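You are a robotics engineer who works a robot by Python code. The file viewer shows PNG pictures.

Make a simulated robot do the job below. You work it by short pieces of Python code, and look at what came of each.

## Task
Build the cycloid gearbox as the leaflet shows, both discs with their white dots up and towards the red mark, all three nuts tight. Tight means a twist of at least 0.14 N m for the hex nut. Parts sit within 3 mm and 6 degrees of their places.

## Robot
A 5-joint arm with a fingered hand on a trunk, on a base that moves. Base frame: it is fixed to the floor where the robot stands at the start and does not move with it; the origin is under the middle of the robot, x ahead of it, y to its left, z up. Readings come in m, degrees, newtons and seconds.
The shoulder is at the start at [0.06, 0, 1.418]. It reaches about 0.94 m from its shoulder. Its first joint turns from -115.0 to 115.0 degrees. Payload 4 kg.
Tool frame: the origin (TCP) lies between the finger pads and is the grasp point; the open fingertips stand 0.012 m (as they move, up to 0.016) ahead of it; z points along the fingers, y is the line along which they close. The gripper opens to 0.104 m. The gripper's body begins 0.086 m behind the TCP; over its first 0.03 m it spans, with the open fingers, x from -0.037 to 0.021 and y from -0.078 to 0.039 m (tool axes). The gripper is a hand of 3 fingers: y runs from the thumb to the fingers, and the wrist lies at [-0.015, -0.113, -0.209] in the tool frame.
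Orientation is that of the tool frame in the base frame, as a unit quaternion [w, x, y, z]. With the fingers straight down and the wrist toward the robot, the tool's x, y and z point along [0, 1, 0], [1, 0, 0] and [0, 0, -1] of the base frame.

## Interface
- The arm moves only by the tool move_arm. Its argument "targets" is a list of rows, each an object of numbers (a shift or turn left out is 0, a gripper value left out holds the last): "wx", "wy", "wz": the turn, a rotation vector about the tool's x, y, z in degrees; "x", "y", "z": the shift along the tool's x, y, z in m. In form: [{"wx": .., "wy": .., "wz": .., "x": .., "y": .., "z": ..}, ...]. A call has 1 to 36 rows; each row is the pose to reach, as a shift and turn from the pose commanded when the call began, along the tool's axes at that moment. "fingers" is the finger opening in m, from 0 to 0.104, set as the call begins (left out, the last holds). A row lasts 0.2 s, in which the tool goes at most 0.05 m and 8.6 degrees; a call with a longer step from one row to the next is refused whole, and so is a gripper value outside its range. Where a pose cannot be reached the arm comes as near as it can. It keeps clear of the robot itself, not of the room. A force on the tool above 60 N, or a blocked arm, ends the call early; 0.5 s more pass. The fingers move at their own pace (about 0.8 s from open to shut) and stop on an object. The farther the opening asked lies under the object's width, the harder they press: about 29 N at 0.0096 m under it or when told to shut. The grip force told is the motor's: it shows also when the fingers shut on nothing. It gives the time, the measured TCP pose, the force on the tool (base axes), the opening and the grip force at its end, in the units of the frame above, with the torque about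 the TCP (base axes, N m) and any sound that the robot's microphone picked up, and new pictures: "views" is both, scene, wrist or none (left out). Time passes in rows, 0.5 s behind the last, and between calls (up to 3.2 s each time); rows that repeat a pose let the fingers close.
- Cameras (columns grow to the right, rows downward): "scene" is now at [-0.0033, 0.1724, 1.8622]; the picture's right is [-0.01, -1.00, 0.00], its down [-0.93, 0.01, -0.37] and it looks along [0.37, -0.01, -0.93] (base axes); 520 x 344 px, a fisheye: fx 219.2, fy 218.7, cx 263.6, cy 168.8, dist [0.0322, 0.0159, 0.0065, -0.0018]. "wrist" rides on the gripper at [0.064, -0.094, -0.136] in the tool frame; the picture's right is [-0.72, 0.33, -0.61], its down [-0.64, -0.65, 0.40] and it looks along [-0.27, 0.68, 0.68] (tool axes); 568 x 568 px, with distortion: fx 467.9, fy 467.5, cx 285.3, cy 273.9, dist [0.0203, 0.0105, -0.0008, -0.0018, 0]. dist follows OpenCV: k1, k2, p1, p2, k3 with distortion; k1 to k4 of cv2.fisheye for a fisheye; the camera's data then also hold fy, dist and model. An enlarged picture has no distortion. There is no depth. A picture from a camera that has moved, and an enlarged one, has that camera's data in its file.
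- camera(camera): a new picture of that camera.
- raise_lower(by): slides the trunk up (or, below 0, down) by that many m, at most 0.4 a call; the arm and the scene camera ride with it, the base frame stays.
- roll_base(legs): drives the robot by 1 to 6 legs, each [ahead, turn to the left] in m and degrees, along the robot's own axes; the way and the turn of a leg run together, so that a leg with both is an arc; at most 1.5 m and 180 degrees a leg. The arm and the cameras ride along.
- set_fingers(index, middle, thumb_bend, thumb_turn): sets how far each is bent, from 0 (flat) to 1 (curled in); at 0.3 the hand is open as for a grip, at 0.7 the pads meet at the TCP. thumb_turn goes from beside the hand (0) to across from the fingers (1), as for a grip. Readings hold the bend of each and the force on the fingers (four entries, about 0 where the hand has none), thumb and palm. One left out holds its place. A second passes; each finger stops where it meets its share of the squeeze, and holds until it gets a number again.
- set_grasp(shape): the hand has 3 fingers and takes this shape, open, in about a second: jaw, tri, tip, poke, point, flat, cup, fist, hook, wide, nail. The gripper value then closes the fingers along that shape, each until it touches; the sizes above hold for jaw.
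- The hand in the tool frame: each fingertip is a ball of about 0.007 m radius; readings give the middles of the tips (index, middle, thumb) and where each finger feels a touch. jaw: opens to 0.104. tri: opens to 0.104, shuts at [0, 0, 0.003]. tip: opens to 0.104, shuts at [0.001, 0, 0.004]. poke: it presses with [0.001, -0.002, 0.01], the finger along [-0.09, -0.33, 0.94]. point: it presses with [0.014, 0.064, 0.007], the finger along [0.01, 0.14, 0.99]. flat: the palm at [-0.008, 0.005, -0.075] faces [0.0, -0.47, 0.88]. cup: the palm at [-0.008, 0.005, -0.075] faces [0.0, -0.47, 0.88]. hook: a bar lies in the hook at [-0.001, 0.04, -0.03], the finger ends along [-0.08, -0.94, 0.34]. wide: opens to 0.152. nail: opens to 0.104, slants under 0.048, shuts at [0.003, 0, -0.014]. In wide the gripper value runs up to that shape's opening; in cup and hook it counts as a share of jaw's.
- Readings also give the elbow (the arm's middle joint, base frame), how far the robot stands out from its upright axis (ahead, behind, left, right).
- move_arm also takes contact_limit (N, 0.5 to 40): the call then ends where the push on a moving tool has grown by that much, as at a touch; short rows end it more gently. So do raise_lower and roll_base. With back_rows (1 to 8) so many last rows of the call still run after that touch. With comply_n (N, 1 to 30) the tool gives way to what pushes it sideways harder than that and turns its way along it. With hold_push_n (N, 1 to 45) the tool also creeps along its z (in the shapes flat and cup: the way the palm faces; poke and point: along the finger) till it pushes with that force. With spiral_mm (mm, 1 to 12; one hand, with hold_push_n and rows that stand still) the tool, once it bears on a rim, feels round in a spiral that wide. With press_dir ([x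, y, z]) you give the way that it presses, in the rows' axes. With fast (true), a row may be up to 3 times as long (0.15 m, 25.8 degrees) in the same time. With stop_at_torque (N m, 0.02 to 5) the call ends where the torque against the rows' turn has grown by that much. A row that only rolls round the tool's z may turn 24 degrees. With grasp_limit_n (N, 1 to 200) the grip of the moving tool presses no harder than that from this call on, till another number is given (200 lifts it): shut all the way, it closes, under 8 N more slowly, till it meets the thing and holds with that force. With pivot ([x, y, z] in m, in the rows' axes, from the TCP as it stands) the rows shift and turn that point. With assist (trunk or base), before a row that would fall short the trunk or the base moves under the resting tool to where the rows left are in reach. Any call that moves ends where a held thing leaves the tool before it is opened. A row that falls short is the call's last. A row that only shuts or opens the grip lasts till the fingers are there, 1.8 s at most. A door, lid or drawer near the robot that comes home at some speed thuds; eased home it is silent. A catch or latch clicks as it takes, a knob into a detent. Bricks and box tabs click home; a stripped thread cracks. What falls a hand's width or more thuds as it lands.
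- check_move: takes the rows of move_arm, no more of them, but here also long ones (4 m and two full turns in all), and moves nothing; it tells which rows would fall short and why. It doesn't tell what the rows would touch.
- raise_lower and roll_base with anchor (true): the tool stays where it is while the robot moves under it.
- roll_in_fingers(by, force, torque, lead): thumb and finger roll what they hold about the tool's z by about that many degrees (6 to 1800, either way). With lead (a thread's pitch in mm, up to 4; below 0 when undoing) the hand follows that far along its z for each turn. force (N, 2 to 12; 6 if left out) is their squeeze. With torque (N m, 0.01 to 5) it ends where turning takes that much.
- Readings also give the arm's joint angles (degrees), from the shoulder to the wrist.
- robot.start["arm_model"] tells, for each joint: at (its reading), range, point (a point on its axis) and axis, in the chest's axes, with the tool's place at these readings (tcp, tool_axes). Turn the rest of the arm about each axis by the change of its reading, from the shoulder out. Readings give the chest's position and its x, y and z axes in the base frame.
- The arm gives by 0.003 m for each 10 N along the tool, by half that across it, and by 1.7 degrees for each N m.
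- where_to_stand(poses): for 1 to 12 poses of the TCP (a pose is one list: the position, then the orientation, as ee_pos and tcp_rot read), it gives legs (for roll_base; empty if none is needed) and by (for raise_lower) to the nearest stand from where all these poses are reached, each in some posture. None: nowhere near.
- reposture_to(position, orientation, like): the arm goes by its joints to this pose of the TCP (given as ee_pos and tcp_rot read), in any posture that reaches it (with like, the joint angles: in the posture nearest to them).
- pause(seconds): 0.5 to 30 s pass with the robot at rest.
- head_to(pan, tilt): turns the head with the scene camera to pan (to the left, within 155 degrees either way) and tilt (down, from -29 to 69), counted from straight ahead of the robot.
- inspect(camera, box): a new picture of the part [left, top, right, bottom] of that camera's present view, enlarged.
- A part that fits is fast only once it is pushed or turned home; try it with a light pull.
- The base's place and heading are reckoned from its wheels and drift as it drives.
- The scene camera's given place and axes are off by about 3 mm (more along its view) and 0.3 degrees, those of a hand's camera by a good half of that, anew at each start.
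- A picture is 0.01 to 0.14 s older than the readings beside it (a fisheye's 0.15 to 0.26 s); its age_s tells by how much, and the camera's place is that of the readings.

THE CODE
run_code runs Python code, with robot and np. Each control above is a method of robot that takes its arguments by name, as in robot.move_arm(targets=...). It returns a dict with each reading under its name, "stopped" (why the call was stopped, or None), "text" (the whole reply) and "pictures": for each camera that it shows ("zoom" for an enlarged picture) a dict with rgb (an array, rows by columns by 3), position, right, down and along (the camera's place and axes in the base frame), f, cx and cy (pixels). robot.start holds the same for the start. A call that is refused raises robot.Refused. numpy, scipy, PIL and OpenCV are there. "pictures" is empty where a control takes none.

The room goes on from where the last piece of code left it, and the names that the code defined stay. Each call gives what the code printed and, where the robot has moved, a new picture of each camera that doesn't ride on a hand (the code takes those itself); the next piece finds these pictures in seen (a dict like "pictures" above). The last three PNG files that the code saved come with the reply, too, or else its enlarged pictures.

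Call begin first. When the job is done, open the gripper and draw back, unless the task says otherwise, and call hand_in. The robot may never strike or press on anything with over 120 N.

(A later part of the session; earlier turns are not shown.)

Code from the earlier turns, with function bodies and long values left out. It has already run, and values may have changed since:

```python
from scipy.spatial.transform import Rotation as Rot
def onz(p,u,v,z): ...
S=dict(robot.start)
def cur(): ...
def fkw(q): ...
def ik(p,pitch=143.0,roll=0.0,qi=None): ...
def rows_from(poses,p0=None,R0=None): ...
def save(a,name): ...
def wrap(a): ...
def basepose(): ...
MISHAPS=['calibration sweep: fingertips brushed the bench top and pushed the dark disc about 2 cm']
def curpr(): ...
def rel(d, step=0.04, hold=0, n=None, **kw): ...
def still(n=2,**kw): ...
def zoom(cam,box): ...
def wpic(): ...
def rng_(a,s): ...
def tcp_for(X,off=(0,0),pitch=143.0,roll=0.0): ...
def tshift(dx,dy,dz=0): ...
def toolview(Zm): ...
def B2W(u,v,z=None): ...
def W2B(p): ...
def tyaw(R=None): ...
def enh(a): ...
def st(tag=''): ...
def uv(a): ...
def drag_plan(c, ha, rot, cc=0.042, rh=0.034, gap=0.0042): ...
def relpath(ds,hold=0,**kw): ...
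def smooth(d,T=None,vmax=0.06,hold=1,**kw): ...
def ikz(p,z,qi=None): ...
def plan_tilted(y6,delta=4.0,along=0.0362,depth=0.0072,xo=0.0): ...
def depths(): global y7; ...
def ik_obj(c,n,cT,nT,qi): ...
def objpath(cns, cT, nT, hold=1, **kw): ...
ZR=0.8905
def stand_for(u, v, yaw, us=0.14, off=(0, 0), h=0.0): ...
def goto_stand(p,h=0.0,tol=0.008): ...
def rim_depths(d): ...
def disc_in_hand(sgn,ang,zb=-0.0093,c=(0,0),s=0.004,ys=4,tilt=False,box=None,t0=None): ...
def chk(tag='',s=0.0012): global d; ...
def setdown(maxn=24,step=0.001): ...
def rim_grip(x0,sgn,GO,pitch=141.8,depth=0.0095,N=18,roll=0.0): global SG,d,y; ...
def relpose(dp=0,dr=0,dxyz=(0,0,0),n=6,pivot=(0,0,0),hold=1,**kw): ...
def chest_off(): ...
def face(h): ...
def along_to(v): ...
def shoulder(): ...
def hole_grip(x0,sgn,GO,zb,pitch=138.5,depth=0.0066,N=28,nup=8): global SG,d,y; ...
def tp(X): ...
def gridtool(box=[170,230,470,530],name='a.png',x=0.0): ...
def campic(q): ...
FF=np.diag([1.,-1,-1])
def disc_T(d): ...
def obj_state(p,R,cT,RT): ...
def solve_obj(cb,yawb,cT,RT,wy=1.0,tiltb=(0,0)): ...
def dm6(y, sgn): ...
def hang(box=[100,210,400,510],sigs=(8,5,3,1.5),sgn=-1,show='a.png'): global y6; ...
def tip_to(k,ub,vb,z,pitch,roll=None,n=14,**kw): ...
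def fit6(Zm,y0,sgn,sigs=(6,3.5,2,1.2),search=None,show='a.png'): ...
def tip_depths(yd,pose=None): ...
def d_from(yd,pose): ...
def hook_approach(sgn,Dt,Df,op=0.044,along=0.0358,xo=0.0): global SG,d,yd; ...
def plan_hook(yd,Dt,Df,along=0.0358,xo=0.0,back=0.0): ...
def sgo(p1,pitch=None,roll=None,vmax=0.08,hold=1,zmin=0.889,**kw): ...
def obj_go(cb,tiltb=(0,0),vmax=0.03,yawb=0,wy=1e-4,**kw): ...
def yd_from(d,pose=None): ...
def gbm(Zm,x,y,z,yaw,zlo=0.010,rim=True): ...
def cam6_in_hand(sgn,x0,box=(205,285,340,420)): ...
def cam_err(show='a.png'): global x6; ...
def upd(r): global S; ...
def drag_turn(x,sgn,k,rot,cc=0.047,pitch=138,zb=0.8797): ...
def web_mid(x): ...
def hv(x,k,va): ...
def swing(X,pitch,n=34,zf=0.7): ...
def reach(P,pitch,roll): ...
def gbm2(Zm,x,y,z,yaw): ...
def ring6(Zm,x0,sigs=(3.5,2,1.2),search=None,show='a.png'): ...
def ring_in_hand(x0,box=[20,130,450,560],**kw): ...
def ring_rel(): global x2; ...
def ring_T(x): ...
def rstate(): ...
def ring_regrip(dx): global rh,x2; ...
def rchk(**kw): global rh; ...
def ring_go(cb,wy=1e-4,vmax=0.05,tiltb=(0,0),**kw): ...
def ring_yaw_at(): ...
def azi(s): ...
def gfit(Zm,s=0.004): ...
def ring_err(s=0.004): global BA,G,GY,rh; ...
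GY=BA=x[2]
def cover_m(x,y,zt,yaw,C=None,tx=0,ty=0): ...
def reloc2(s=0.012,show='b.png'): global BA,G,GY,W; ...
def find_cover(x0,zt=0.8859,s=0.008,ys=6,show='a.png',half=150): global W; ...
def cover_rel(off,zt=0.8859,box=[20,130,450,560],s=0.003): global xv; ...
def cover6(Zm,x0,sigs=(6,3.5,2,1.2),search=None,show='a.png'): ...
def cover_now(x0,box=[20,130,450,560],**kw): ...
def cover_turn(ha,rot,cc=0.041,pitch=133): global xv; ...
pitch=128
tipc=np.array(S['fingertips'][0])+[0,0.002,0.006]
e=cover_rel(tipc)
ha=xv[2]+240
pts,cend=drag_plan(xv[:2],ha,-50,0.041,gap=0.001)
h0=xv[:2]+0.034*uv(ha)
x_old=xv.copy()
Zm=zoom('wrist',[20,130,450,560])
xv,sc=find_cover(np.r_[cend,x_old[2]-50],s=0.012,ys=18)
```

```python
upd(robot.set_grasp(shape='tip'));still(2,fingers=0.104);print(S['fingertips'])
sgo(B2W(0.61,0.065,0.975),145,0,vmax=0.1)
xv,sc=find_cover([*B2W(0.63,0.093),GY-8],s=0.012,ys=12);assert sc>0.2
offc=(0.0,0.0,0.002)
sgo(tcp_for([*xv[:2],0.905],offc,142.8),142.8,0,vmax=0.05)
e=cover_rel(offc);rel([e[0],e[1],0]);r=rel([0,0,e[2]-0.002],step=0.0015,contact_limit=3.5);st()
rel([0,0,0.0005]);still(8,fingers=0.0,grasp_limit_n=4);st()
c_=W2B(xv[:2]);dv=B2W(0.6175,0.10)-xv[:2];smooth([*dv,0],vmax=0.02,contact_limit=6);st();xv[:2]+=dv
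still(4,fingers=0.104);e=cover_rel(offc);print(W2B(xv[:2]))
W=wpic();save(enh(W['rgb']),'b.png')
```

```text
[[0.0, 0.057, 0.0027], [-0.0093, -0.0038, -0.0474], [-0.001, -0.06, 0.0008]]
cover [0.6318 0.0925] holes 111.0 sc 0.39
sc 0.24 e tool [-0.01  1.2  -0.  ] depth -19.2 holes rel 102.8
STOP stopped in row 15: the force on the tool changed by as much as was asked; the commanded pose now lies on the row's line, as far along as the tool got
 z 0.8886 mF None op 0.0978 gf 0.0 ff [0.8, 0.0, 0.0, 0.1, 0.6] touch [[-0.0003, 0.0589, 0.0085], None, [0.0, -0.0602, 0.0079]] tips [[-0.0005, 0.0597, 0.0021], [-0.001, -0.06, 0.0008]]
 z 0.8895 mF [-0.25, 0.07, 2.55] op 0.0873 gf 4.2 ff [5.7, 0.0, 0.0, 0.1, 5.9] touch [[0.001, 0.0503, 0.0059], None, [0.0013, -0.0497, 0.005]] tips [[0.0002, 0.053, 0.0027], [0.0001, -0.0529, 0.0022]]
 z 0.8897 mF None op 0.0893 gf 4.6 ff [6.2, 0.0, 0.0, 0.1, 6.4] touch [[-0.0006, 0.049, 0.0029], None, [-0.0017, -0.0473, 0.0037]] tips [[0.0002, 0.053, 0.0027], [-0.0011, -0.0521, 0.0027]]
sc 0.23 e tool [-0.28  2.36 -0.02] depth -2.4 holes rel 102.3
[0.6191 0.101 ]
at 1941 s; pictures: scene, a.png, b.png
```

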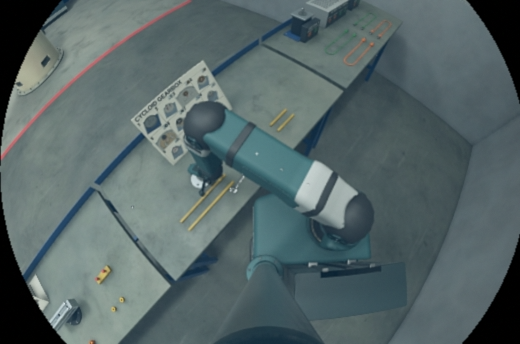

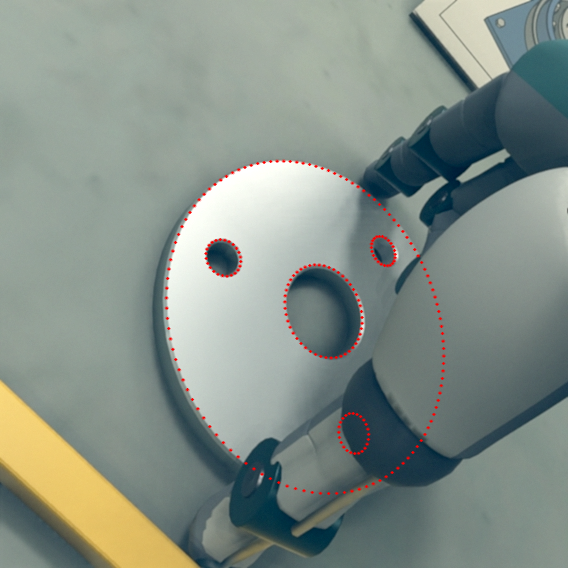

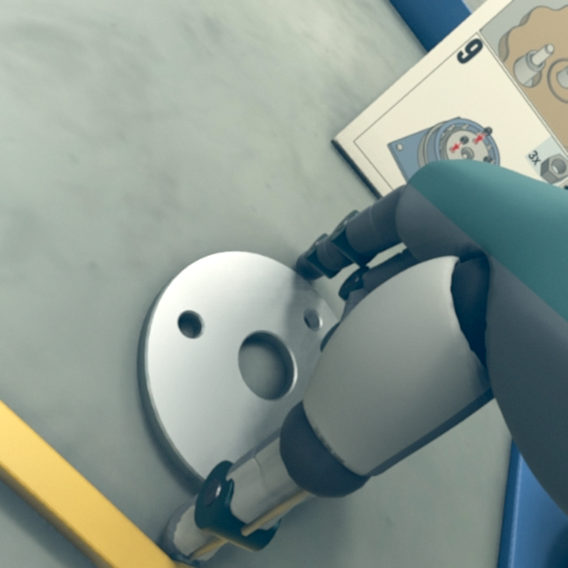

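```python
rel([e[0]*0.6,e[1]*0.6,0]);rel([0,0,-0.002],step=0.001,contact_limit=3.5)
still(8,hold_push_n=14);st('push')
still(12,fingers=0.0,grasp_limit_n=14,hold_push_n=14);st('shut')
for i in range(7):
    r=rel([0,0,0.0012],hold=2);st('up')
    if S['mean force'][2]<1.5: break
cv=cover_now([*xv[:3],0.8859,0,0])
f=np.array(S['fingertips'][0]);f[0]=0
for i in range(4):
    r=relpose(dp=2.6,n=5,pivot=f,hold=2);st();cv=cover_now(cv)
    if S['opening']<0.075: break
```

```text
push z 0.8879 mF [-0.44, -1.31, 12.66] op 0.0875 gf 0.1 ff [10.1, 0.0, 0.0, 0.0, 5.6] touch [[0.0012, 0.0596, 0.0078], None, [0.0023, -0.0645, 0.0074]] tips [[-0.0003, 0.0547, 0.003], [0.0012, -0.0595, 0.0012]]
shut z 0.8884 mF [0.16, 0.49, 14.74] op 0.0837 gf 13.7 ff [20.2, 0.0, 0.1, 0.1, 18.8] touch [[-0.0006, 0.0497, 0.0052], None, [0.0, -0.0528, 0.0053]] tips [[-0.0016, 0.0499, 0.0031], [0.0001, -0.0539, 0.0021]]
up z 0.8885 mF [0.23, 0.86, 11.71] op 0.0837 gf 14.1 ff [19.4, 0.1, 0.1, 0.0, 17.5] touch [[0.0, 0.0488, 0.0047], None, [0.0011, -0.0527, 0.0037]] tips [[-0.0016, 0.0499, 0.0031], [0.0001, -0.0539, 0.0021]]
up z 0.8885 mF [0.64, 1.14, 8.83] op 0.0837 gf 13.9 ff [19.2, 0.1, 0.1, 0.1, 16.8] touch [[0.0002, 0.0487, 0.0054], None, [0.0011, -0.0512, 0.0039]] tips [[-0.0016, 0.0499, 0.0031], [0.0001, -0.0539, 0.0021]]
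up z 0.8885 mF [0.64, 1.73, 6.7] op 0.0837 gf 13.9 ff [18.9, 0.0, 0.0, 0.1, 16.5] touch [[0.0002, 0.0484, 0.0047], None, [0.0005, -0.0502, 0.0038]] tips [[-0.0016, 0.0499, 0.0031], [0.0002, -0.0541, 0.0035]]
up z 0.8896 mF [1.09, 1.97, 2.12] op 0.0833 gf 13.8 ff [18.4, 0.1, 0.0, 0.0, 15.9] touch [[-0.0001, 0.0479, 0.0041], None, [0.001, -0.0486, 0.0027]] tips [[-0.0016, 0.0499, 0.0031], [0.0002, -0.0541, 0.0035]]
up z 0.8897 mF [0.53, 1.15, 0.63] op 0.0833 gf 14.5 ff [17.6, 0.1, 0.0, 0.1, 15.8] touch [[-0.0003, 0.0477, 0.004], None, [0.0006, -0.0494, 0.0034]] tips [[-0.0016, 0.0499, 0.0031], [0.0002, -0.0541, 0.0035]]
sc 0.23 top [0.6184 0.1008 0.8846] holes 111.5 tilt(u,v) [-0.7 -1.1] depths [ -1.1 -63.4  -2.1]
 z 0.8919 mF [0.58, 0.19, -0.66] op 0.0838 gf 14.3 ff [18.7, 0.1, 0.1, 0.1, 15.2] touch [[-0.0003, 0.0481, 0.0041], None, [0.0004, -0.049, 0.0032]] tips [[-0.0016, 0.0499, 0.0031], [-0.0003, -0.0544, 0.0033]]
sc 0.22 top [0.6184 0.0999 0.8856] holes 112.0 tilt(u,v) [ 2.  -1.4] depths [ -1.5 -63.6  -2.2]
 z 0.8939 mF [0.03, -0.84, 1.51] op 0.0838 gf 14.1 ff [21.1, 0.0, 0.1, 0.1, 15.0] touch [[0.0007, 0.0483, 0.0047], None, [-0.0003, -0.0487, 0.0028]] tips [[-0.0016, 0.0499, 0.0031], [-0.0005, -0.0536, 0.0033]]
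sc 0.21 top [0.6185 0.1009 0.8892] holes 111.4 tilt(u,v) [ 4.4 -2. ] depths [ -1.5 -63.7  -2.2]
 z 0.8965 mF [0.72, 0.16, 2.31] op 0.0838 gf 13.9 ff [21.3, 0.0, 0.0, 0.0, 15.0] touch [[0.0003, 0.0486, 0.0048], None, [-0.0004, -0.0495, 0.0035]] tips [[-0.0016, 0.0499, 0.0031], [-0.0005, -0.0536, 0.0033]]
sc 0.20 top [0.6178 0.1009 0.8911] holes 111.4 tilt(u,v) [ 6.9 -1.4] depths [ -1.6 -63.9  -2.5]
 z 0.8996 mF [0.88, 0.05, 1.92] op 0.0838 gf 14.2 ff [21.5, 0.0, 0.0, 0.1, 15.0] touch [[0.0008, 0.0494, 0.0053], None, [-0.0001, -0.0484, 0.0031]] tips [[-0.0016, 0.0499, 0.0031], [-0.0002, -0.0536, 0.003]]
sc 0.20 top [0.6198 0.1006 0.8926] holes 111.5 tilt(u,v) [ 9.6 -1.3] depths [ -1.7 -63.9  -2.6]
at 1957 s; pictures: scene, a.png
```

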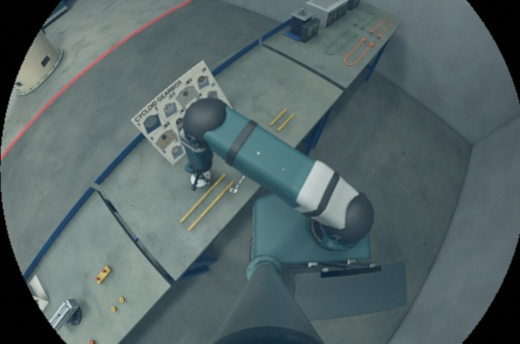

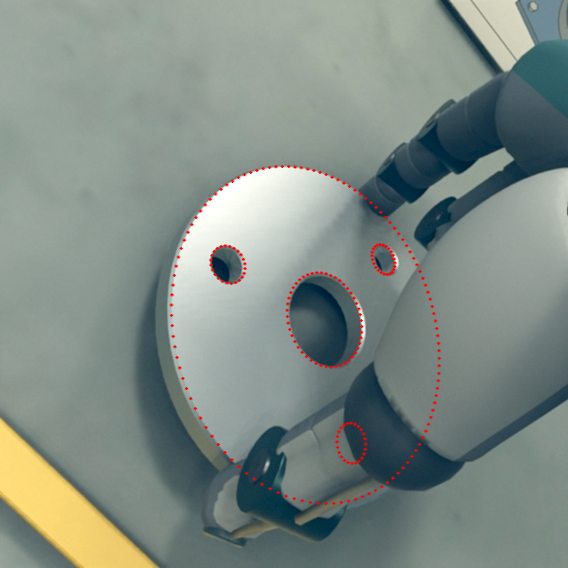

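```python
rel([0,0,0.0015],hold=2);st()
dv=-0.046*uv(GY);smooth([*dv,0.001],vmax=0.025,hold=2,contact_limit=6);st();cv[:2]+=dv;cv=cover_now(cv,sigs=(9,6,3.5,2,1.2))
```

```text
z 0.9006 mF [1.11, 0.07, -1.1] op 0.0838 gf 14.5 ff [18.4, 0.1, 0.1, 0.0, 15.1] touch [[-0.0005, 0.048, 0.0037], None, [-0.0006, -0.0492, 0.0032]] tips [[-0.0016, 0.0499, 0.0031], [-0.0002, -0.0536, 0.003]]
 z 0.9004 mF [0.13, 0.0, -4.19] op 0.0838 gf 14.6 ff [15.9, 0.0, 0.0, 0.0, 15.2] touch [[-0.0014, 0.046, 0.0022], None, [0.0, -0.0486, 0.0028]] tips [[-0.0016, 0.0499, 0.0031], [-0.0002, -0.0536, 0.003]]
sc 0.22 top [0.5726 0.1009 0.8942] holes 112.3 tilt(u,v) [10.6 -1.4] depths [ -1.7 -63.8  -2.4]
at 1961 s; pictures: scene, a.png
```

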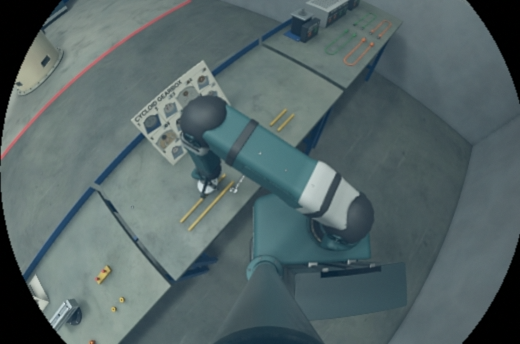

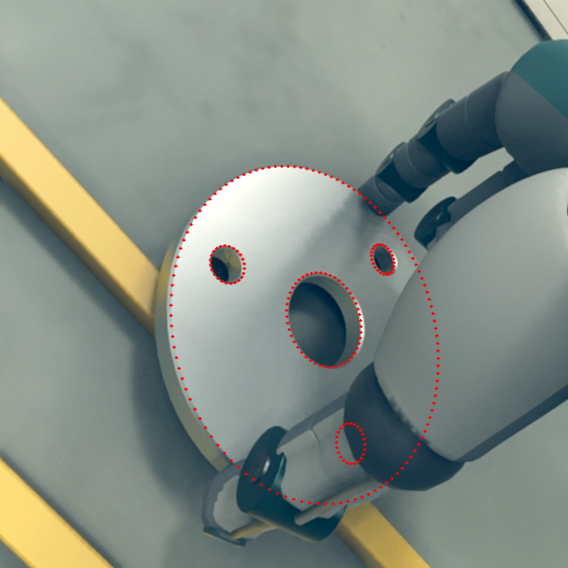

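```python
f=np.array(S['fingertips'][2]);f[0]=0
r=relpose(dp=-10.4,dxyz=(0,0,-0.002),n=10,pivot=f,hold=1);st()
if S['opening']>0.075:
    dv=-0.052*uv(GY);smooth([*dv,0.0],vmax=0.03,hold=2,contact_limit=6);st()
    setdown(maxn=10);rel([0,0,-0.001],hold=2);st()
    cv=cover_now([*B2W(0.519,0.101),cv[2]+1,0.897,0,0],sigs=(9,6,3.5,2,1.2),search=[rng_(0.004,0.002)]*2)
```

```text
STOP stopped in row 10: the held thing left the tool; the commanded pose is now the measured one
 z 0.9098 mF None op 0.0355 gf 7.3 ff [0.0, 0.0, 0.1, 0.1, 1.9] touch [None, None, [0.0008, -0.0258, 0.01]] tips [[0.0012, 0.0198, 0.0034], [0.0002, -0.0263, 0.0035]]
at 1964 s; pictures: scene
```

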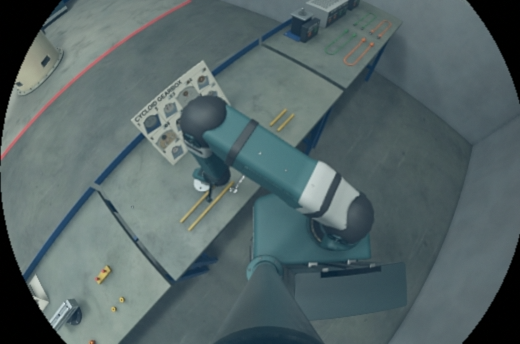

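```python
MISHAPS.append('cover slipped a second time from about 1.5 cm')
rel([0,0,0.04],step=0.01);sgo(B2W(0.57,0.07,0.985),145,0,vmax=0.1);W=wpic();save(enh(W['rgb']),'b.png')
```

```text
at 1968 s; pictures: scene, b.png
```

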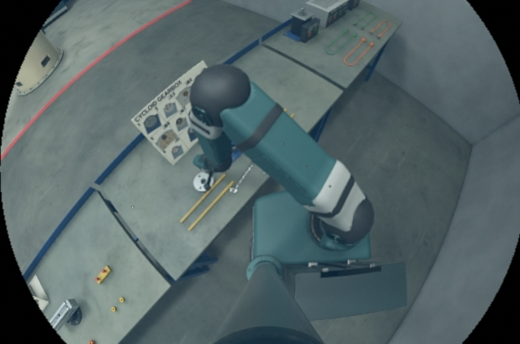

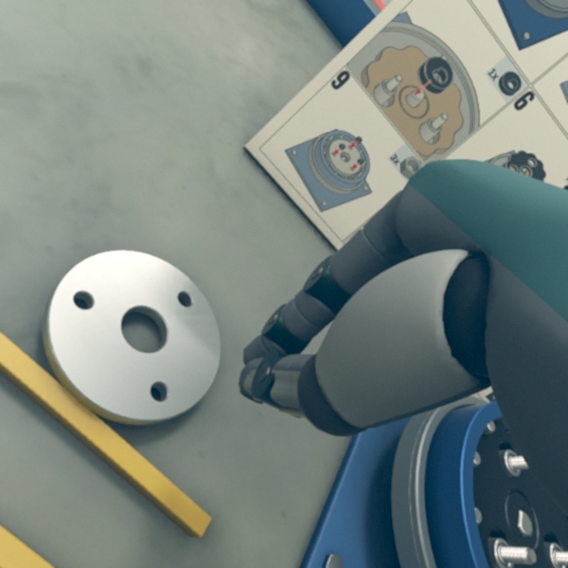

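```python
c=onz(W,144,329,0.886);xv,sc=find_cover([c[0],c[1],GY-8],s=0.004,ys=12);assert sc>0.2
print([W2B(onz(W,*px,ZR)) for px in [(0,331),(211,517),(201,531),(0,349)]])
upd(robot.set_grasp(shape='poke'))
def hole_drag(target,zt=0.8859,pitch=135,depth=-0.003,zs=None):
    global xv
    tipc=np.array(S['fingertips'][0])
    sgo(tcp_for([*xv[:2],zt+0.016],tipc,pitch),pitch,0,vmax=0.07)
    e=cover_rel(tipc,zt=zt);rel([e[0],e[1],0]);r=rel([0,0,e[2]-0.002],step=0.0015,contact_limit=3.2);rel([0,0,0.0006]);st('in')
    dv=B2W(*target)-xv[:2];L=np.linalg.norm(dv);smooth([*(dv*(L+0.006)/L),0],vmax=0.025,contact_limit=6);st('dragged');xv[:2]+=dv
    rel([*(-dv/L*0.004),0]);rel([0,0,0.035],step=0.007)
hole_drag((0.620,0.105))
upd(robot.set_grasp(shape='tip'));still(2,fingers=0.104)
sgo(tcp_for([*xv[:2],0.915],offc,142.8),142.8,0,vmax=0.05);e=cover_rel(offc,s=0.009);print(W2B(xv[:2]))
```

```text
cover [0.5983 0.1062] holes 109.4 sc 0.20
[array([0.5481, 0.1511, 0.8905]), array([0.5476, 0.0182, 0.8905]), array([0.5399, 0.0191, 0.8905]), array([0.5426, 0.1451, 0.8905])]
sc 0.15 e tool [ 0.13 -0.75 -0.1 ] depth -8.2 holes rel 100.6
in z 0.8959 mF None op 0.0 gf 0.0 ff [0.1, 0.0, 0.0, 0.1, 0.1] touch None tips [[0.0014, -0.0008, 0.0034], [0.0063, -0.0033, -0.0411]]
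dragged z 0.8967 mF None op 0.0 gf 0.0 ff [2.4, 0.1, 0.0, 0.0, 0.1] touch [[0.0, 0.0015, 0.0099], None, None] tips [[0.0014, -0.0008, 0.0034], [0.0062, -0.0037, -0.0412]]
sc 0.26 e tool [-0.82 -5.14 -0.04] depth -30.4 holes rel 104.3
[0.6144 0.1037]
at 1983 s; pictures: scene, a.png
```

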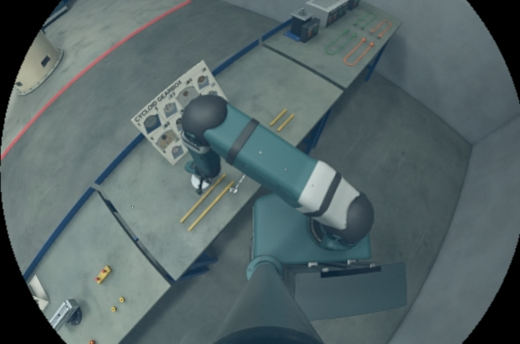

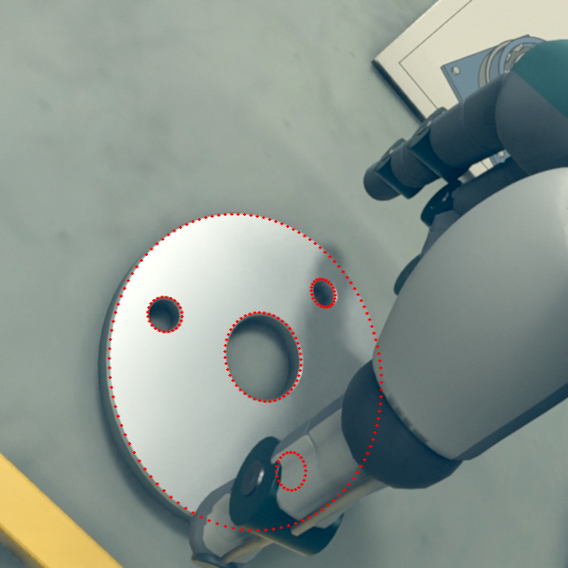

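```python
e2=e+tshift(0,0.0025);rel([e2[0],e2[1],0]);rel([0,0,e[2]+0.012],step=0.005)
r=rel([0,0,-0.015],step=0.0015,contact_limit=3.5);st()
still(8,hold_push_n=14);st('push');assert cur()[0][2]<0.891
still(12,fingers=0.0,grasp_limit_n=14,hold_push_n=14);st('shut')
for i in range(7):
    r=rel([0,0,0.0012],hold=2)
    if S['mean force'][2]<2.5: break
st('up');cv=cover_now([*xv[:3],0.8859,0,0])
f=np.array(S['fingertips'][0]);f[0]=0
r=relpose(dp=10.6,dxyz=(0,0,0.0012),n=12,pivot=f,hold=2);st()
if S['opening']>0.075:
    dv=B2W(0.572,0.104)-cv[:2];smooth([*dv,0.0003],vmax=0.03,hold=1,contact_limit=7);st()
if S['opening']>0.075:
    r=relpose(dp=-1.8,n=4,pivot=f,hold=2);st()
still(5,fingers=0.104);st()
rel([0,0,0.04],step=0.008,contact_limit=4)
sgo(B2W(0.55,0.075,0.975),145,0,vmax=0.1);W=wpic();save(enh(W['rgb']),'b.png')
cv=cover_now([*B2W(0.572,0.104),cv[2],0.893,*(8.5*uv(GY+90))],box=[20,150,370,500],sigs=(9,6,3.5,2,1.2),search=[rng_(0.008,0.002)]*2)
```

```text
STOP stopped in row 10: the force on the tool changed by as much as was asked; the commanded pose now lies on the row's line, as far along as the tool got
 z 0.8875 mF None op 0.0975 gf 0.0 ff [0.1, 0.0, 0.0, 0.0, 1.2] touch [None, None, [0.0001, -0.0598, 0.008]] tips [[0.0004, 0.0579, 0.0018], [0.0005, -0.0587, 0.001]]
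push z 0.8878 mF [-0.79, -1.77, 12.03] op 0.0938 gf 0.1 ff [4.3, 0.1, 0.0, 0.0, 9.2] touch [[-0.0003, 0.0577, 0.0069], None, [0.0027, -0.0655, 0.0072]] tips [[0.0004, 0.0579, 0.0018], [0.0005, -0.0587, 0.001]]
shut z 0.8888 mF [-0.04, -0.03, 14.79] op 0.0843 gf 14.1 ff [20.4, 0.0, 0.0, 0.0, 17.1] touch [[0.0011, 0.0481, 0.0072], None, [0.0002, -0.0529, 0.0032]] tips [[0.0006, 0.0484, 0.0034], [-0.0006, -0.0557, 0.002]]
up z 0.8907 mF [0.97, 0.18, -0.44] op 0.0833 gf 14.0 ff [16.9, 0.0, 0.1, 0.1, 15.2] touch [[-0.0003, 0.0451, 0.0037], None, [0.001, -0.0505, 0.0015]] tips [[0.0006, 0.0484, 0.0034], [0.0008, -0.0556, 0.0024]]
sc 0.23 top [0.6148 0.1038 0.8841] holes 113.7 tilt(u,v) [-0.5 -1. ] depths [ -1.3 -63.3  -2.7]
 z 0.8994 mF [0.41, 0.32, -0.62] op 0.0841 gf 13.9 ff [15.0, 0.0, 0.0, 0.1, 14.3] touch [[0.0, 0.0449, 0.0055], None, [-0.0003, -0.0511, 0.0024]] tips [[0.0006, 0.0484, 0.0034], [0.0008, -0.0556, 0.0024]]
STOP stopped in row 4: the force on the tool changed by as much as was asked; the commanded pose now lies on the row's line, as far along as the tool got
 z 0.9035 mF None op 0.0823 gf 13.8 ff [15.7, 0.0, 0.1, 0.1, 14.2] touch [[-0.0025, 0.0455, 0.0082], None, [-0.0002, -0.0489, 0.0029]] tips [[0.0, 0.0434, 0.0041], [0.0002, -0.053, 0.0033]]
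 z 0.9031 mF [-2.96, -1.77, 9.12] op 0.0823 gf 13.5 ff [16.4, 0.0, 0.1, 0.0, 14.5] touch [[-0.0035, 0.0455, 0.0092], None, [0.0001, -0.048, 0.0036]] tips [[0.0, 0.0434, 0.0041], [0.0002, -0.053, 0.0033]]
 z 0.9027 mF [-0.07, 0.02, 0.38] op 0.0912 gf 0.0 ff [0.0, 0.1, 0.0, 0.0, 0.0] touch None tips [[-0.0002, 0.0582, 0.0018], [0.0004, -0.059, 0.0025]]
sc 0.07 top [0.5708 0.0929 0.9092] holes 8.0 tilt(u,v) [13.6 -9.8] depths [ -70.5 -108.7  -49.5]
at 2016 s; pictures: scene, b.png, a.png
```

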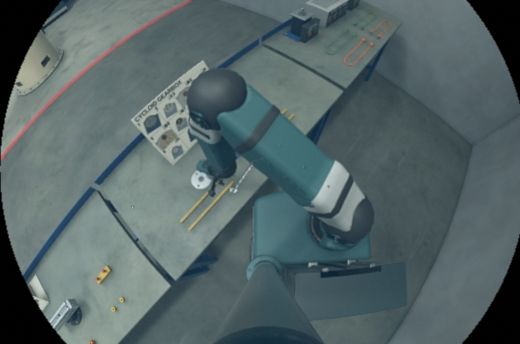

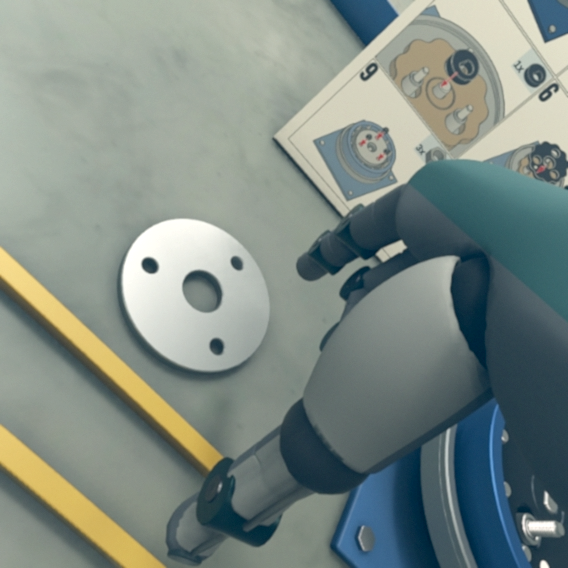

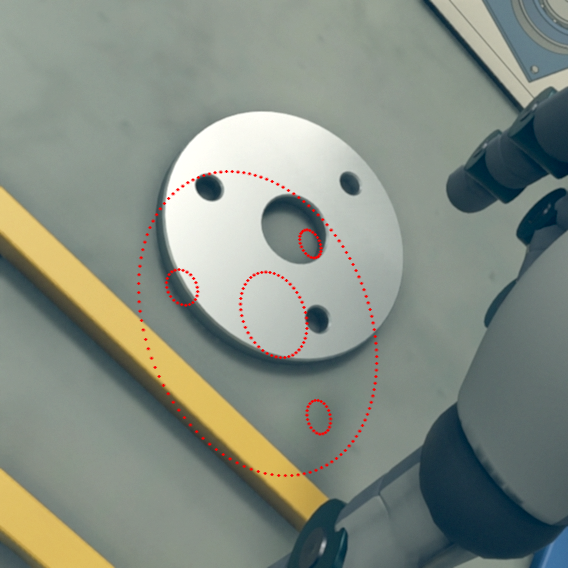

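```python
c=onz(W,202,291,0.886);xv,sc=find_cover([c[0],c[1],GY-8],s=0.004,ys=12);assert sc>0.2
def tilt_pinch(yoff=0.002,push=15,N=14,pitch=143.1):
    global cv,xv
    off=(0.0,yoff,0.002)
    still(2,fingers=0.104);sgo(tcp_for([*xv[:2],0.906],off,pitch),pitch,0,vmax=0.06)
    e=cover_rel(off);rel([e[0],e[1],0]);r=rel([0,0,e[2]-0.003],step=0.0015,contact_limit=3.5);st()
    still(8,hold_push_n=push);st('push');assert cur()[0][2]<0.891
    still(12,fingers=0.0,grasp_limit_n=N,hold_push_n=push);st('shut')
    rel([0,0,(push-3)/3300],n=3,hold=2);st('eased')
print(W2B(xv[:2]))
```

```text
cover [0.6149 0.1039] holes 113.8 sc 0.37
[0.6149 0.1039]
at 2018 s; pictures: a.png
```

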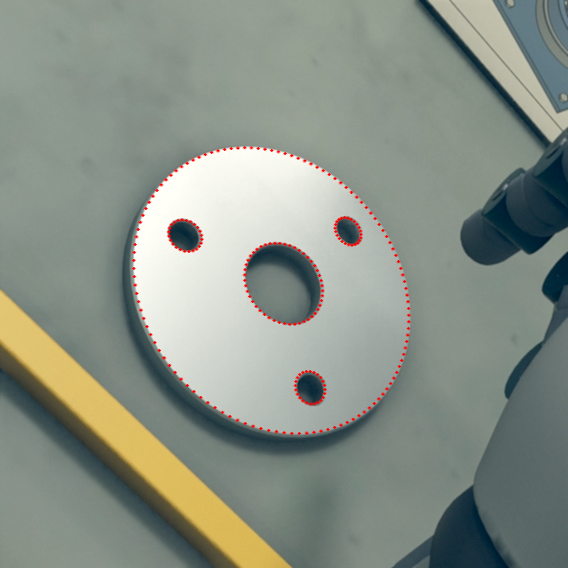

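```python
off=(0.0,-0.0025,0.002)
sgo(tcp_for([*xv[:2],0.906],off,143),143,0,vmax=0.06)
e=cover_rel(off);rel([e[0],e[1],0]);r=rel([0,0,e[2]-0.003],step=0.0015,contact_limit=3.5);rel([0,0,0.0005])
still(8,fingers=0.0,grasp_limit_n=4);dv=B2W(0.6215,0.105)-xv[:2];smooth([*dv,0],vmax=0.02,contact_limit=6);xv[:2]+=dv;still(4,fingers=0.104);rel([0,0,0.01])
tilt_pinch();print(W2B(xv[:2]))
if S['mean force'][2]>4.5: rel([0,0,0.001],hold=2);st()
p0,Rm=cur();pi,ro=curpr();q,_=ik(p0,pi,ro);R0=fkw(q)[1];pv=np.array(S['fingertips'][0]);pv[0]=0;X0=p0+R0@pv;ps=[];n=16
dv=B2W(0.573,0.105)-xv[:2]
for t in np.arange(1,n+1)/n:
    s1=(1-np.cos(np.pi*min(1,t/0.5)))/2;s2=(1-np.cos(np.pi*max(0,(t-0.25)/0.75)))/2
    X=X0+np.r_[dv*s2,0.0015*s1];p=X-R0@pv
    for _ in range(3): q,ok=ik(p,pi+10.5*s1,ro,q);R=fkw(q)[1];p=X-R@pv
    ps.append((p,R))
r=upd(robot.move_arm(targets=rows_from(ps+[ps[-1]],p0,R0)));print(r['stopped']);st()
if S['opening']>0.075: relpose(dp=-1.6,n=3,pivot=pv,hold=0)
still(5,fingers=0.104);st()
rel([0,0,0.04],step=0.008,contact_limit=4)
sgo(B2W(0.55,0.075,0.975),145,0,vmax=0.1);W=wpic();save(enh(W['rgb']),'b.png')
cv=cover_now([*B2W(0.573,0.105),xv[2],0.893,*(8.5*uv(GY+90))],box=[20,150,370,500],sigs=(9,6,3.5,2,1.2),search=[rng_(0.008,0.002)]*2)
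```

```text
sc 0.25 e tool [ 0.52 -0.11 -0.  ] depth -20.3 holes rel 104.1
STOP stopped in row 16: the force on the tool changed by as much as was asked; the commanded pose now lies on the row's line, as far along as the tool got
sc 0.25 e tool [ 1.04 -1.02  0.  ] depth -20.6 holes rel 103.6
STOP stopped in row 16: the force on the tool changed by as much as was asked; the commanded pose now lies on the row's line, as far along as the tool got
 z 0.8875 mF None op 0.0962 gf 0.0 ff [0.6, 0.0, 0.0, 0.0, 1.1] touch [[0.0003, 0.0589, 0.0085], None, [0.0009, -0.0597, 0.0086]] tips [[-0.0007, 0.0587, 0.0022], [-0.0001, -0.0602, 0.0016]]
push z 0.8886 mF [0.79, 0.65, 13.46] op 0.089 gf 0.0 ff [11.3, 0.1, 0.1, 0.0, 5.7] touch [[0.0024, 0.058, 0.0085], None, [0.0032, -0.0624, 0.007]] tips [[-0.0001, 0.0541, 0.0041], [-0.0004, -0.0588, 0.001]]
shut z 0.889 mF [-1.43, -0.74, 15.51] op 0.0893 gf 13.8 ff [16.8, 0.0, 0.1, 0.0, 17.7] touch [[-0.0009, 0.0503, 0.0048], None, [0.001, -0.0509, 0.0054]] tips [[-0.0002, 0.0513, 0.004], [0.0001, -0.0517, 0.0032]]
eased z 0.8891 mF [-0.6, 0.21, 7.36] op 0.0894 gf 13.9 ff [14.5, 0.1, 0.1, 0.0, 15.6] touch [[0.0, 0.0488, 0.0034], None, [0.0012, -0.0489, 0.0038]] tips [[-0.0001, 0.0529, 0.0036], [0.0001, -0.0517, 0.0032]]
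[0.6209 0.1049]
 z 0.8891 mF [-0.02, 0.31, 5.08] op 0.0894 gf 14.2 ff [14.4, 0.1, 0.0, 0.1, 15.4] touch [[-0.0001, 0.0487, 0.0036], None, [0.0012, -0.0485, 0.0045]] tips [[-0.0001, 0.0529, 0.0036], [0.0001, -0.0517, 0.0032]]
None
 z 0.8976 mF None op 0.0901 gf 13.5 ff [15.9, 0.0, 0.0, 0.0, 13.3] touch [[0.0002, 0.0507, 0.0043], None, [0.0005, -0.0449, 0.0042]] tips [[-0.0004, 0.0543, 0.0045], [0.0, -0.05, 0.0035]]
 z 0.896 mF [0.18, 0.2, 0.73] op 0.0931 gf 0.0 ff [0.4, 0.0, 0.0, 0.1, 0.0] touch [[0.0001, 0.0604, 0.008], None, None] tips [[-0.0004, 0.0599, 0.0012], [-0.0003, -0.0583, 0.0029]]
sc 0.41 top [0.5751 0.1042 0.8936] holes 113.8 tilt(u,v) [ 9.5 -0.4] depths [ -79.8 -120.6  -64.7]
at 2068 s; pictures: scene, b.png, a.png
```

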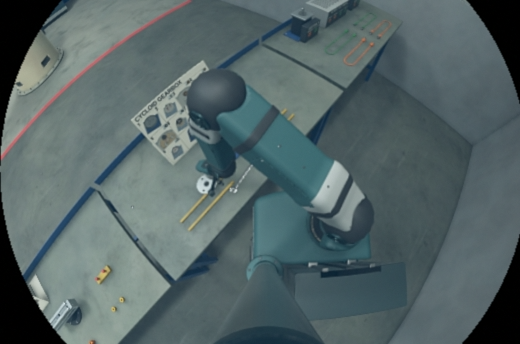

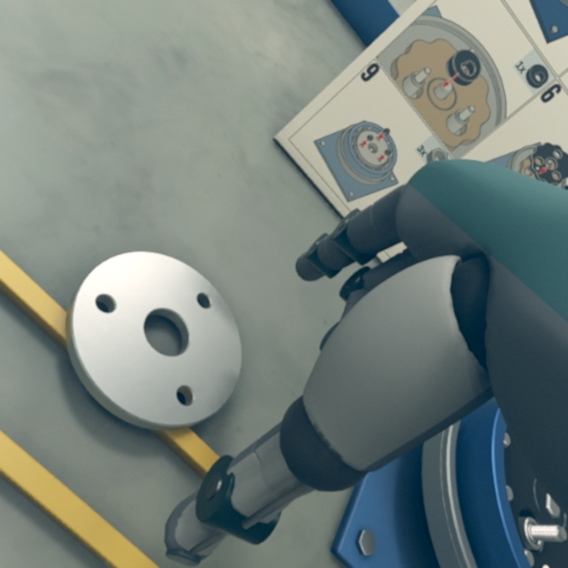

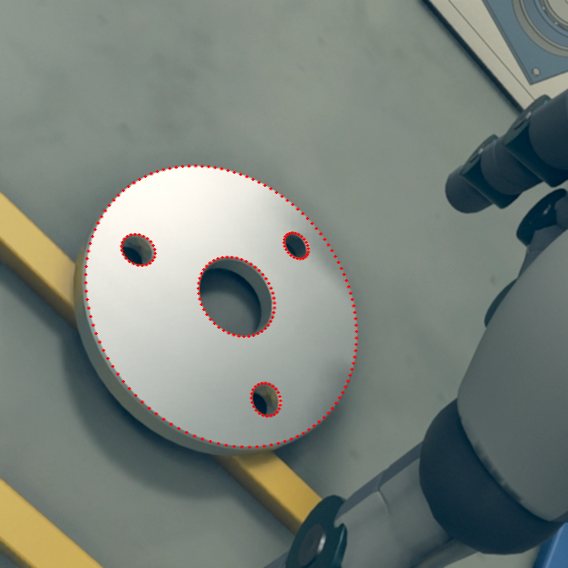

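```python
upd(robot.set_grasp(shape='jaw'));still(2,fingers=0.104)
fm=(np.array(S['fingertips'][0])+S['fingertips'][1])/2;ya=uv(GY+9.5)
X=np.r_[cv[:2]+ya*0.060,0.905];sgo(tcp_for(X,fm,156),156,0,vmax=0.06)
p,R=cur();print([np.round(W2B(p+R@np.array(f)),4) for f in S['fingertips']])
r=rel([0,0,-0.018],step=0.0015,contact_limit=3.2);rel([0,0,0.001]);st()
smooth([*(-ya*0.038),0],vmax=0.02,contact_limit=6);st()
cv1=cover_now([*(cv[:2]-ya*0.033),cv[2],0.8965,*(5*uv(GY+90))],sigs=(9,6,3.5,2,1.2),search=[rng_(0.004,0.002)]*2)
```

```text
[array([0.6306, 0.1223, 0.906 ]), array([0.637 , 0.1057, 0.905 ]), array([0.5234, 0.0947, 0.932 ])]
 z 0.9051 mF None op 0.0977 gf 0.1 ff [0.1, 0.0, 0.1, 0.0, 0.0] touch None tips [[0.0064, 0.0552, 0.0039], [-0.0003, -0.0583, 0.0029]]
 z 0.9068 mF None op 0.0967 gf 0.0 ff [0.9, 1.4, 0.0, 0.1, 0.1] touch [[0.0061, 0.0539, 0.0077], [-0.0087, 0.0552, 0.0086], None] tips [[0.0061, 0.0585, 0.0031], [-0.0003, -0.0583, 0.0029]]
sc 0.11 top [0.5419 0.1    0.9022] holes 117.5 tilt(u,v) [  2.4 -10.1] depths [ 10.6   8.6 -14.7]
at 2081 s; pictures: scene, a.png
```

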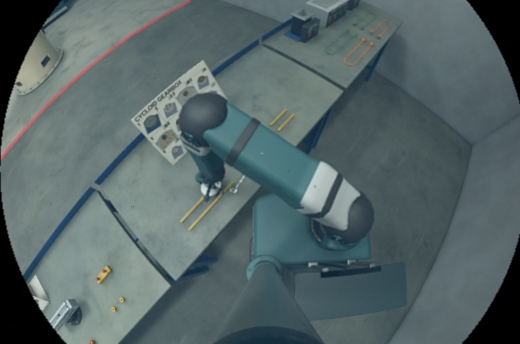

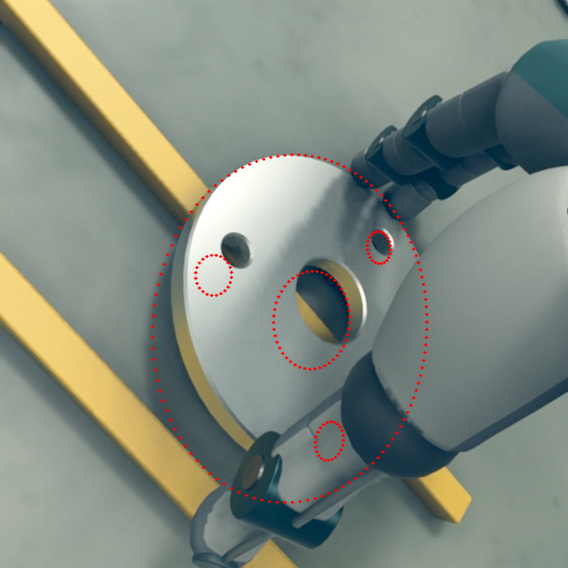

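```python
cv1=cover_now([*B2W(0.546,0.099),cv[2],0.8965,*(13*uv(GY+90))],sigs=(7,5,3.5,2,1.2),search=[rng_(0.006,0.002)]*2)
smooth([*(-ya*0.010),0.002],vmax=0.015,contact_limit=6);st()
smooth([*(-ya*0.014),0.005],vmax=0.015,contact_limit=6);st()
rel([*(ya*0.004),0]);rel([0,0,0.03],step=0.008)
sgo(B2W(0.505,0.07,0.975),145,0,vmax=0.1);W=wpic();save(enh(W['rgb']),'b.png')
cv=cover_now([*B2W(0.521,0.096),cv[2],0.8967,0,0],box=[20,150,370,500],sigs=(7,5,3.5,2,1.2),search=[rng_(0.008,0.002)]*2)
```

```text
sc 0.19 top [0.5462 0.0955 0.8959] holes 117.2 tilt(u,v) [14.6 -0.8] depths [-7.2 -7.2 -4.4]
 z 0.9095 mF None op 0.096 gf 0.0 ff [5.0, 0.0, 0.0, 0.1, 0.0] touch [[0.0055, 0.0498, 0.0097], None, None] tips [[0.0056, 0.0501, 0.0052], [-0.0003, -0.0583, 0.0029]]
 z 0.9149 mF None op 0.0954 gf 0.1 ff [4.3, 0.0, 0.0, 0.0, 0.0] touch [[0.008, 0.0525, 0.0095], None, None] tips [[0.0061, 0.0505, 0.005], [-0.0003, -0.0583, 0.0029]]
sc 0.41 top [0.5374 0.0932 0.8996] holes 2.8 tilt(u,v) [ 0.5 -0.1] depths [-71.4 -70.1 -75. ]
at 2094 s; pictures: scene, b.png, a.png
```

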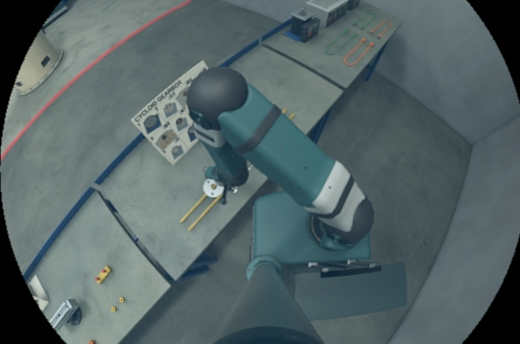

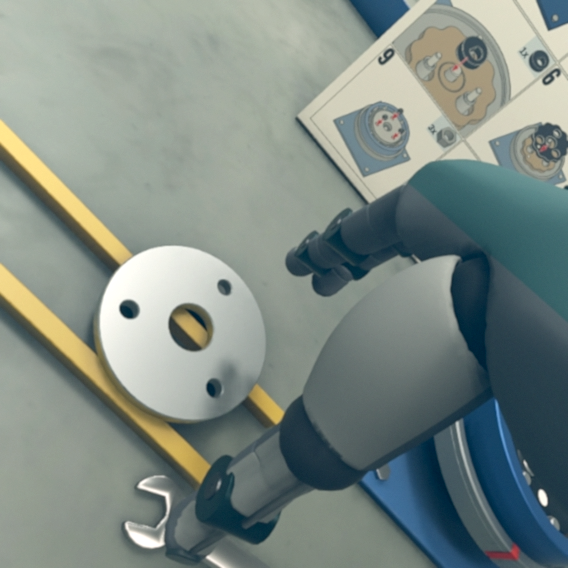

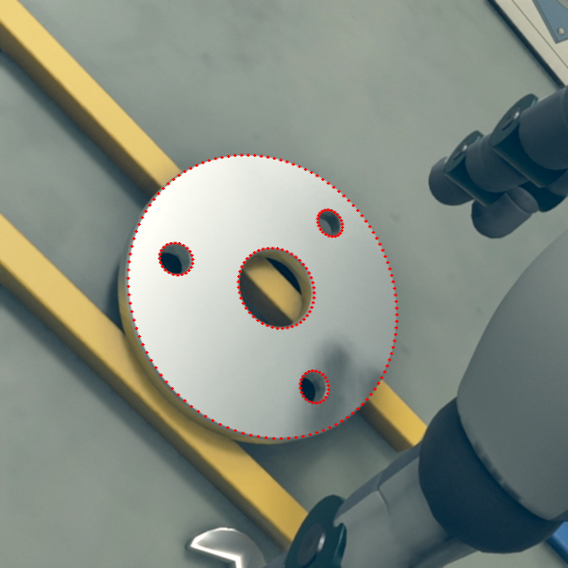

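```python
X=np.r_[cv[:2]+ya*0.060,0.912];sgo(tcp_for(X,fm,152),152,0,vmax=0.06)
r=rel([0,0,-0.0185],step=0.002,contact_limit=3.5);st()
smooth([*(-ya*0.025),0],vmax=0.015,contact_limit=6);st()
rel([*(ya*0.004),0]);rel([0,0,0.03],step=0.008)
sgo(B2W(0.50,0.07,0.975),145,0,vmax=0.1)
cv=cover_now([*B2W(0.519,0.09),cv[2],0.898,0,0],box=[20,150,370,500],sigs=(7,5,3.5,2,1.2),search=[rng_(0.008,0.002)]*2)
hol=wrap(cv[2]-GY);hol=(hol+60)%120-60;c_=W2B(cv[:2]);thg=-4.0;thp=thg+hol-30;print(hol,thp)
sp,r_=stand_for(c_[0],c_[1],thp,0.06,(0,0),-90);print(sp,r_,basepose())
```

```text
z 0.9051 mF None op 0.0974 gf 0.0 ff [0.0, 0.1, 0.0, 0.0, 0.1] touch None tips [[0.0058, 0.0571, 0.0028], [-0.0003, -0.0583, 0.0029]]
 z 0.9063 mF None op 0.0991 gf 0.2 ff [1.1, 0.1, 0.0, 0.0, 0.0] touch [[0.0052, 0.051, -0.0009], None, None] tips [[0.006, 0.0594, 0.003], [-0.0003, -0.0583, 0.0029]]
sc 0.42 top [0.5236 0.0886 0.8996] holes 4.3 tilt(u,v) [0.4 0.1] depths [-71.4 -70.5 -75. ]
4.331979638181508 -29.668020361818492
[0.06   0.3954] 0.5249702122892951 [  0.0617   0.0452 -50.4576]
at 2108 s; pictures: scene, a.png
```

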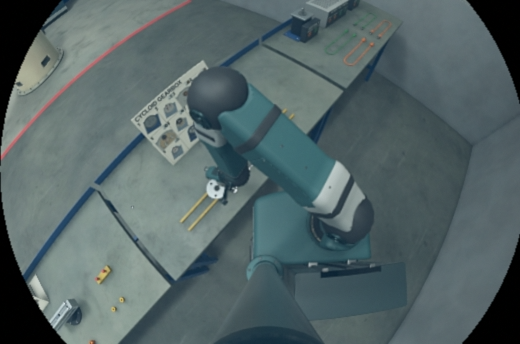

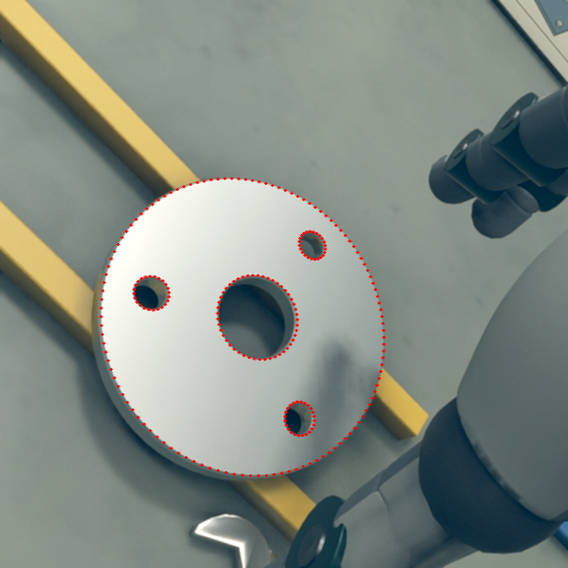

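```python
rel([0,0,0.05],step=0.02);face(-90);along_to(sp[1])
sgo(B2W(0.495,0.075,0.975),145,0,vmax=0.15)
cv=cover_now([*B2W(0.5236,0.0886),cv[2],0.8985,0,0],box=[20,150,370,500],sigs=(7,5,3.5,2,1.2),search=[rng_(0.012,0.002)]*2);xv=cv[:3].copy()
offc=(-0.0008,0.0,0.003)
sgo(tcp_for([*xv[:2],0.916],offc,142.8),142.8,0,vmax=0.05)
e=cover_rel(offc,zt=0.898);rel([e[0],e[1],0]);r=rel([0,0,0.8975-cur()[0][2]],step=0.002,contact_limit=3.5);st();e=cover_rel(offc,zt=0.898)
p,R=cur();print([np.round(W2B(p+R@np.array(f)),4) for f in S['fingertips']])
```

```text
base [  0.0654   0.3959 -90.7576] None
sc 0.34 top [0.5218 0.082  0.8991] holes 3.6 tilt(u,v) [ 0.5 -0.2] depths [-71.  -70.  -73.8]
sc 0.19 e tool [0.13 1.3  0.  ] depth -19.7 holes rel 34.4
 z 0.8982 mF None op 0.0972 gf 0.0 ff [0.0, 0.2, 0.1, 0.0, 0.1] touch None tips [[0.0056, 0.0578, 0.0028], [-0.0003, -0.0583, 0.0029]]
sc 0.16 e tool [ 0.52 -1.04 -0.  ] depth 4.0 holes rel 34.3
[array([0.5774, 0.0571, 0.8953]), array([0.5698, 0.0427, 0.8944]), array([0.4746, 0.1114, 0.8954])]
at 2127 s; pictures: scene, a.png
```

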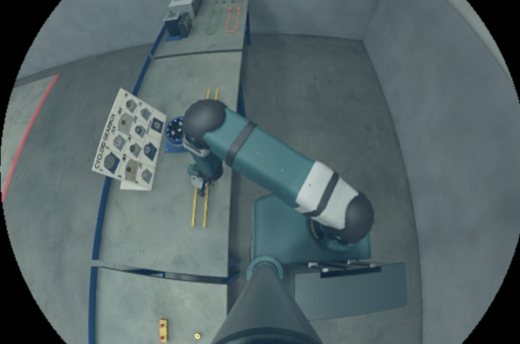

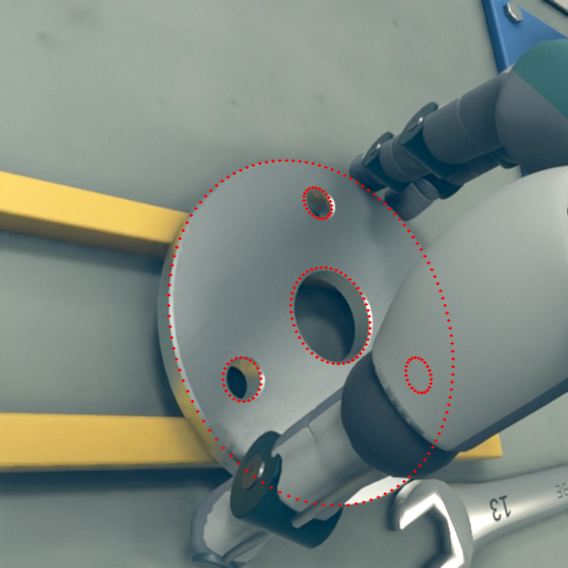

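```python
rel([e[0]*0.5,e[1]*0.5,-0.0012],hold=1)
still(12,fingers=0.0,grasp_limit_n=22);st('shut')
def cover_in_hand(x0,**kw):
    Zm=zoom('wrist',[60,180,430,550]);T=toolview(Zm);x,sc=cover6(T,x0,**kw);R=Rot.from_rotvec(np.radians([x[4],x[5],0])).as_matrix()
    dp=[round(float(-(R.T@(FF@np.array(f)-x[[0,1,3]]))[2]*1e3),1) for f in S['fingertips']]
    print('cover c',np.round([x[0]*1e3,-x[1]*1e3],2),'holes %.1f'%((x[2]+90)%120),'zt %.2f'%(x[3]*1e3),'tilt',np.round(x[4:],2),'sc %.2f'%sc,'depths',dp,S['finger forces'],S.get('mean force'));return x
ch=cover_in_hand([0,0,34.3-90,0.002,0,0],search=[rng_(0.003,0.0015)]*2)
for dd in ([0,0,0.004],[0,0,0.008],[-0.01,0.02,0],[0.01,-0.02,0.005]):
    if S['opening']<0.08: break
    smooth(dd,vmax=0.025,hold=2);ch=cover_in_hand(ch)
```

```text
shut z 0.8961 mF [-0.72, 0.64, 0.42] op 0.0896 gf 22.3 ff [13.6, 8.2, 0.0, 0.1, 23.4] touch [[0.0063, 0.0481, -0.0036], [-0.0105, 0.0486, 0.0041], [0.0008, -0.0457, -0.0026]] tips [[0.0056, 0.0532, 0.004], [0.0007, -0.0511, 0.0026]]
cover c [-1.38  1.09] holes 34.0 zt 2.35 tilt [ 0.6  -0.44] sc 0.15 depths [5.9, 6.6, 5.5] [13.6, 8.2, 0.0, 0.1, 23.4, 0.0] [-0.72, 0.64, 0.42]
cover c [-1.64  1.14] holes 34.2 zt 2.09 tilt [ 0.53 -1.36] sc 0.14 depths [5.8, 6.3, 5.9] [13.5, 8.7, 0.0, 0.0, 22.7, 0.0] [-0.21, 0.05, -3.79]
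cover c [-1.43  1.04] holes 34.8 zt 2.17 tilt [ 0.71 -1.64] sc 0.14 depths [7.1, 6.1, 6.1] [13.3, 9.3, 0.0, 0.0, 22.7, 0.1] [-0.15, 0.3, -4.19]
cover c [-1.32  1.03] holes 34.0 zt 2.07 tilt [ 0.62 -1.4 ] sc 0.14 depths [7.1, 5.3, 5.4] [13.6, 9.0, 0.0, 0.1, 22.6, 0.1] [0.07, -0.03, -3.93]
cover c [-1.86  0.97] holes 34.5 zt 2.10 tilt [ 0.71 -1.38] sc 0.13 depths [7.0, 5.2, 5.7] [13.4, 9.3, 0.0, 0.1, 22.7, 0.0] [-0.13, 0.04, -3.98]
at 2140 s; pictures: scene, a.png
```

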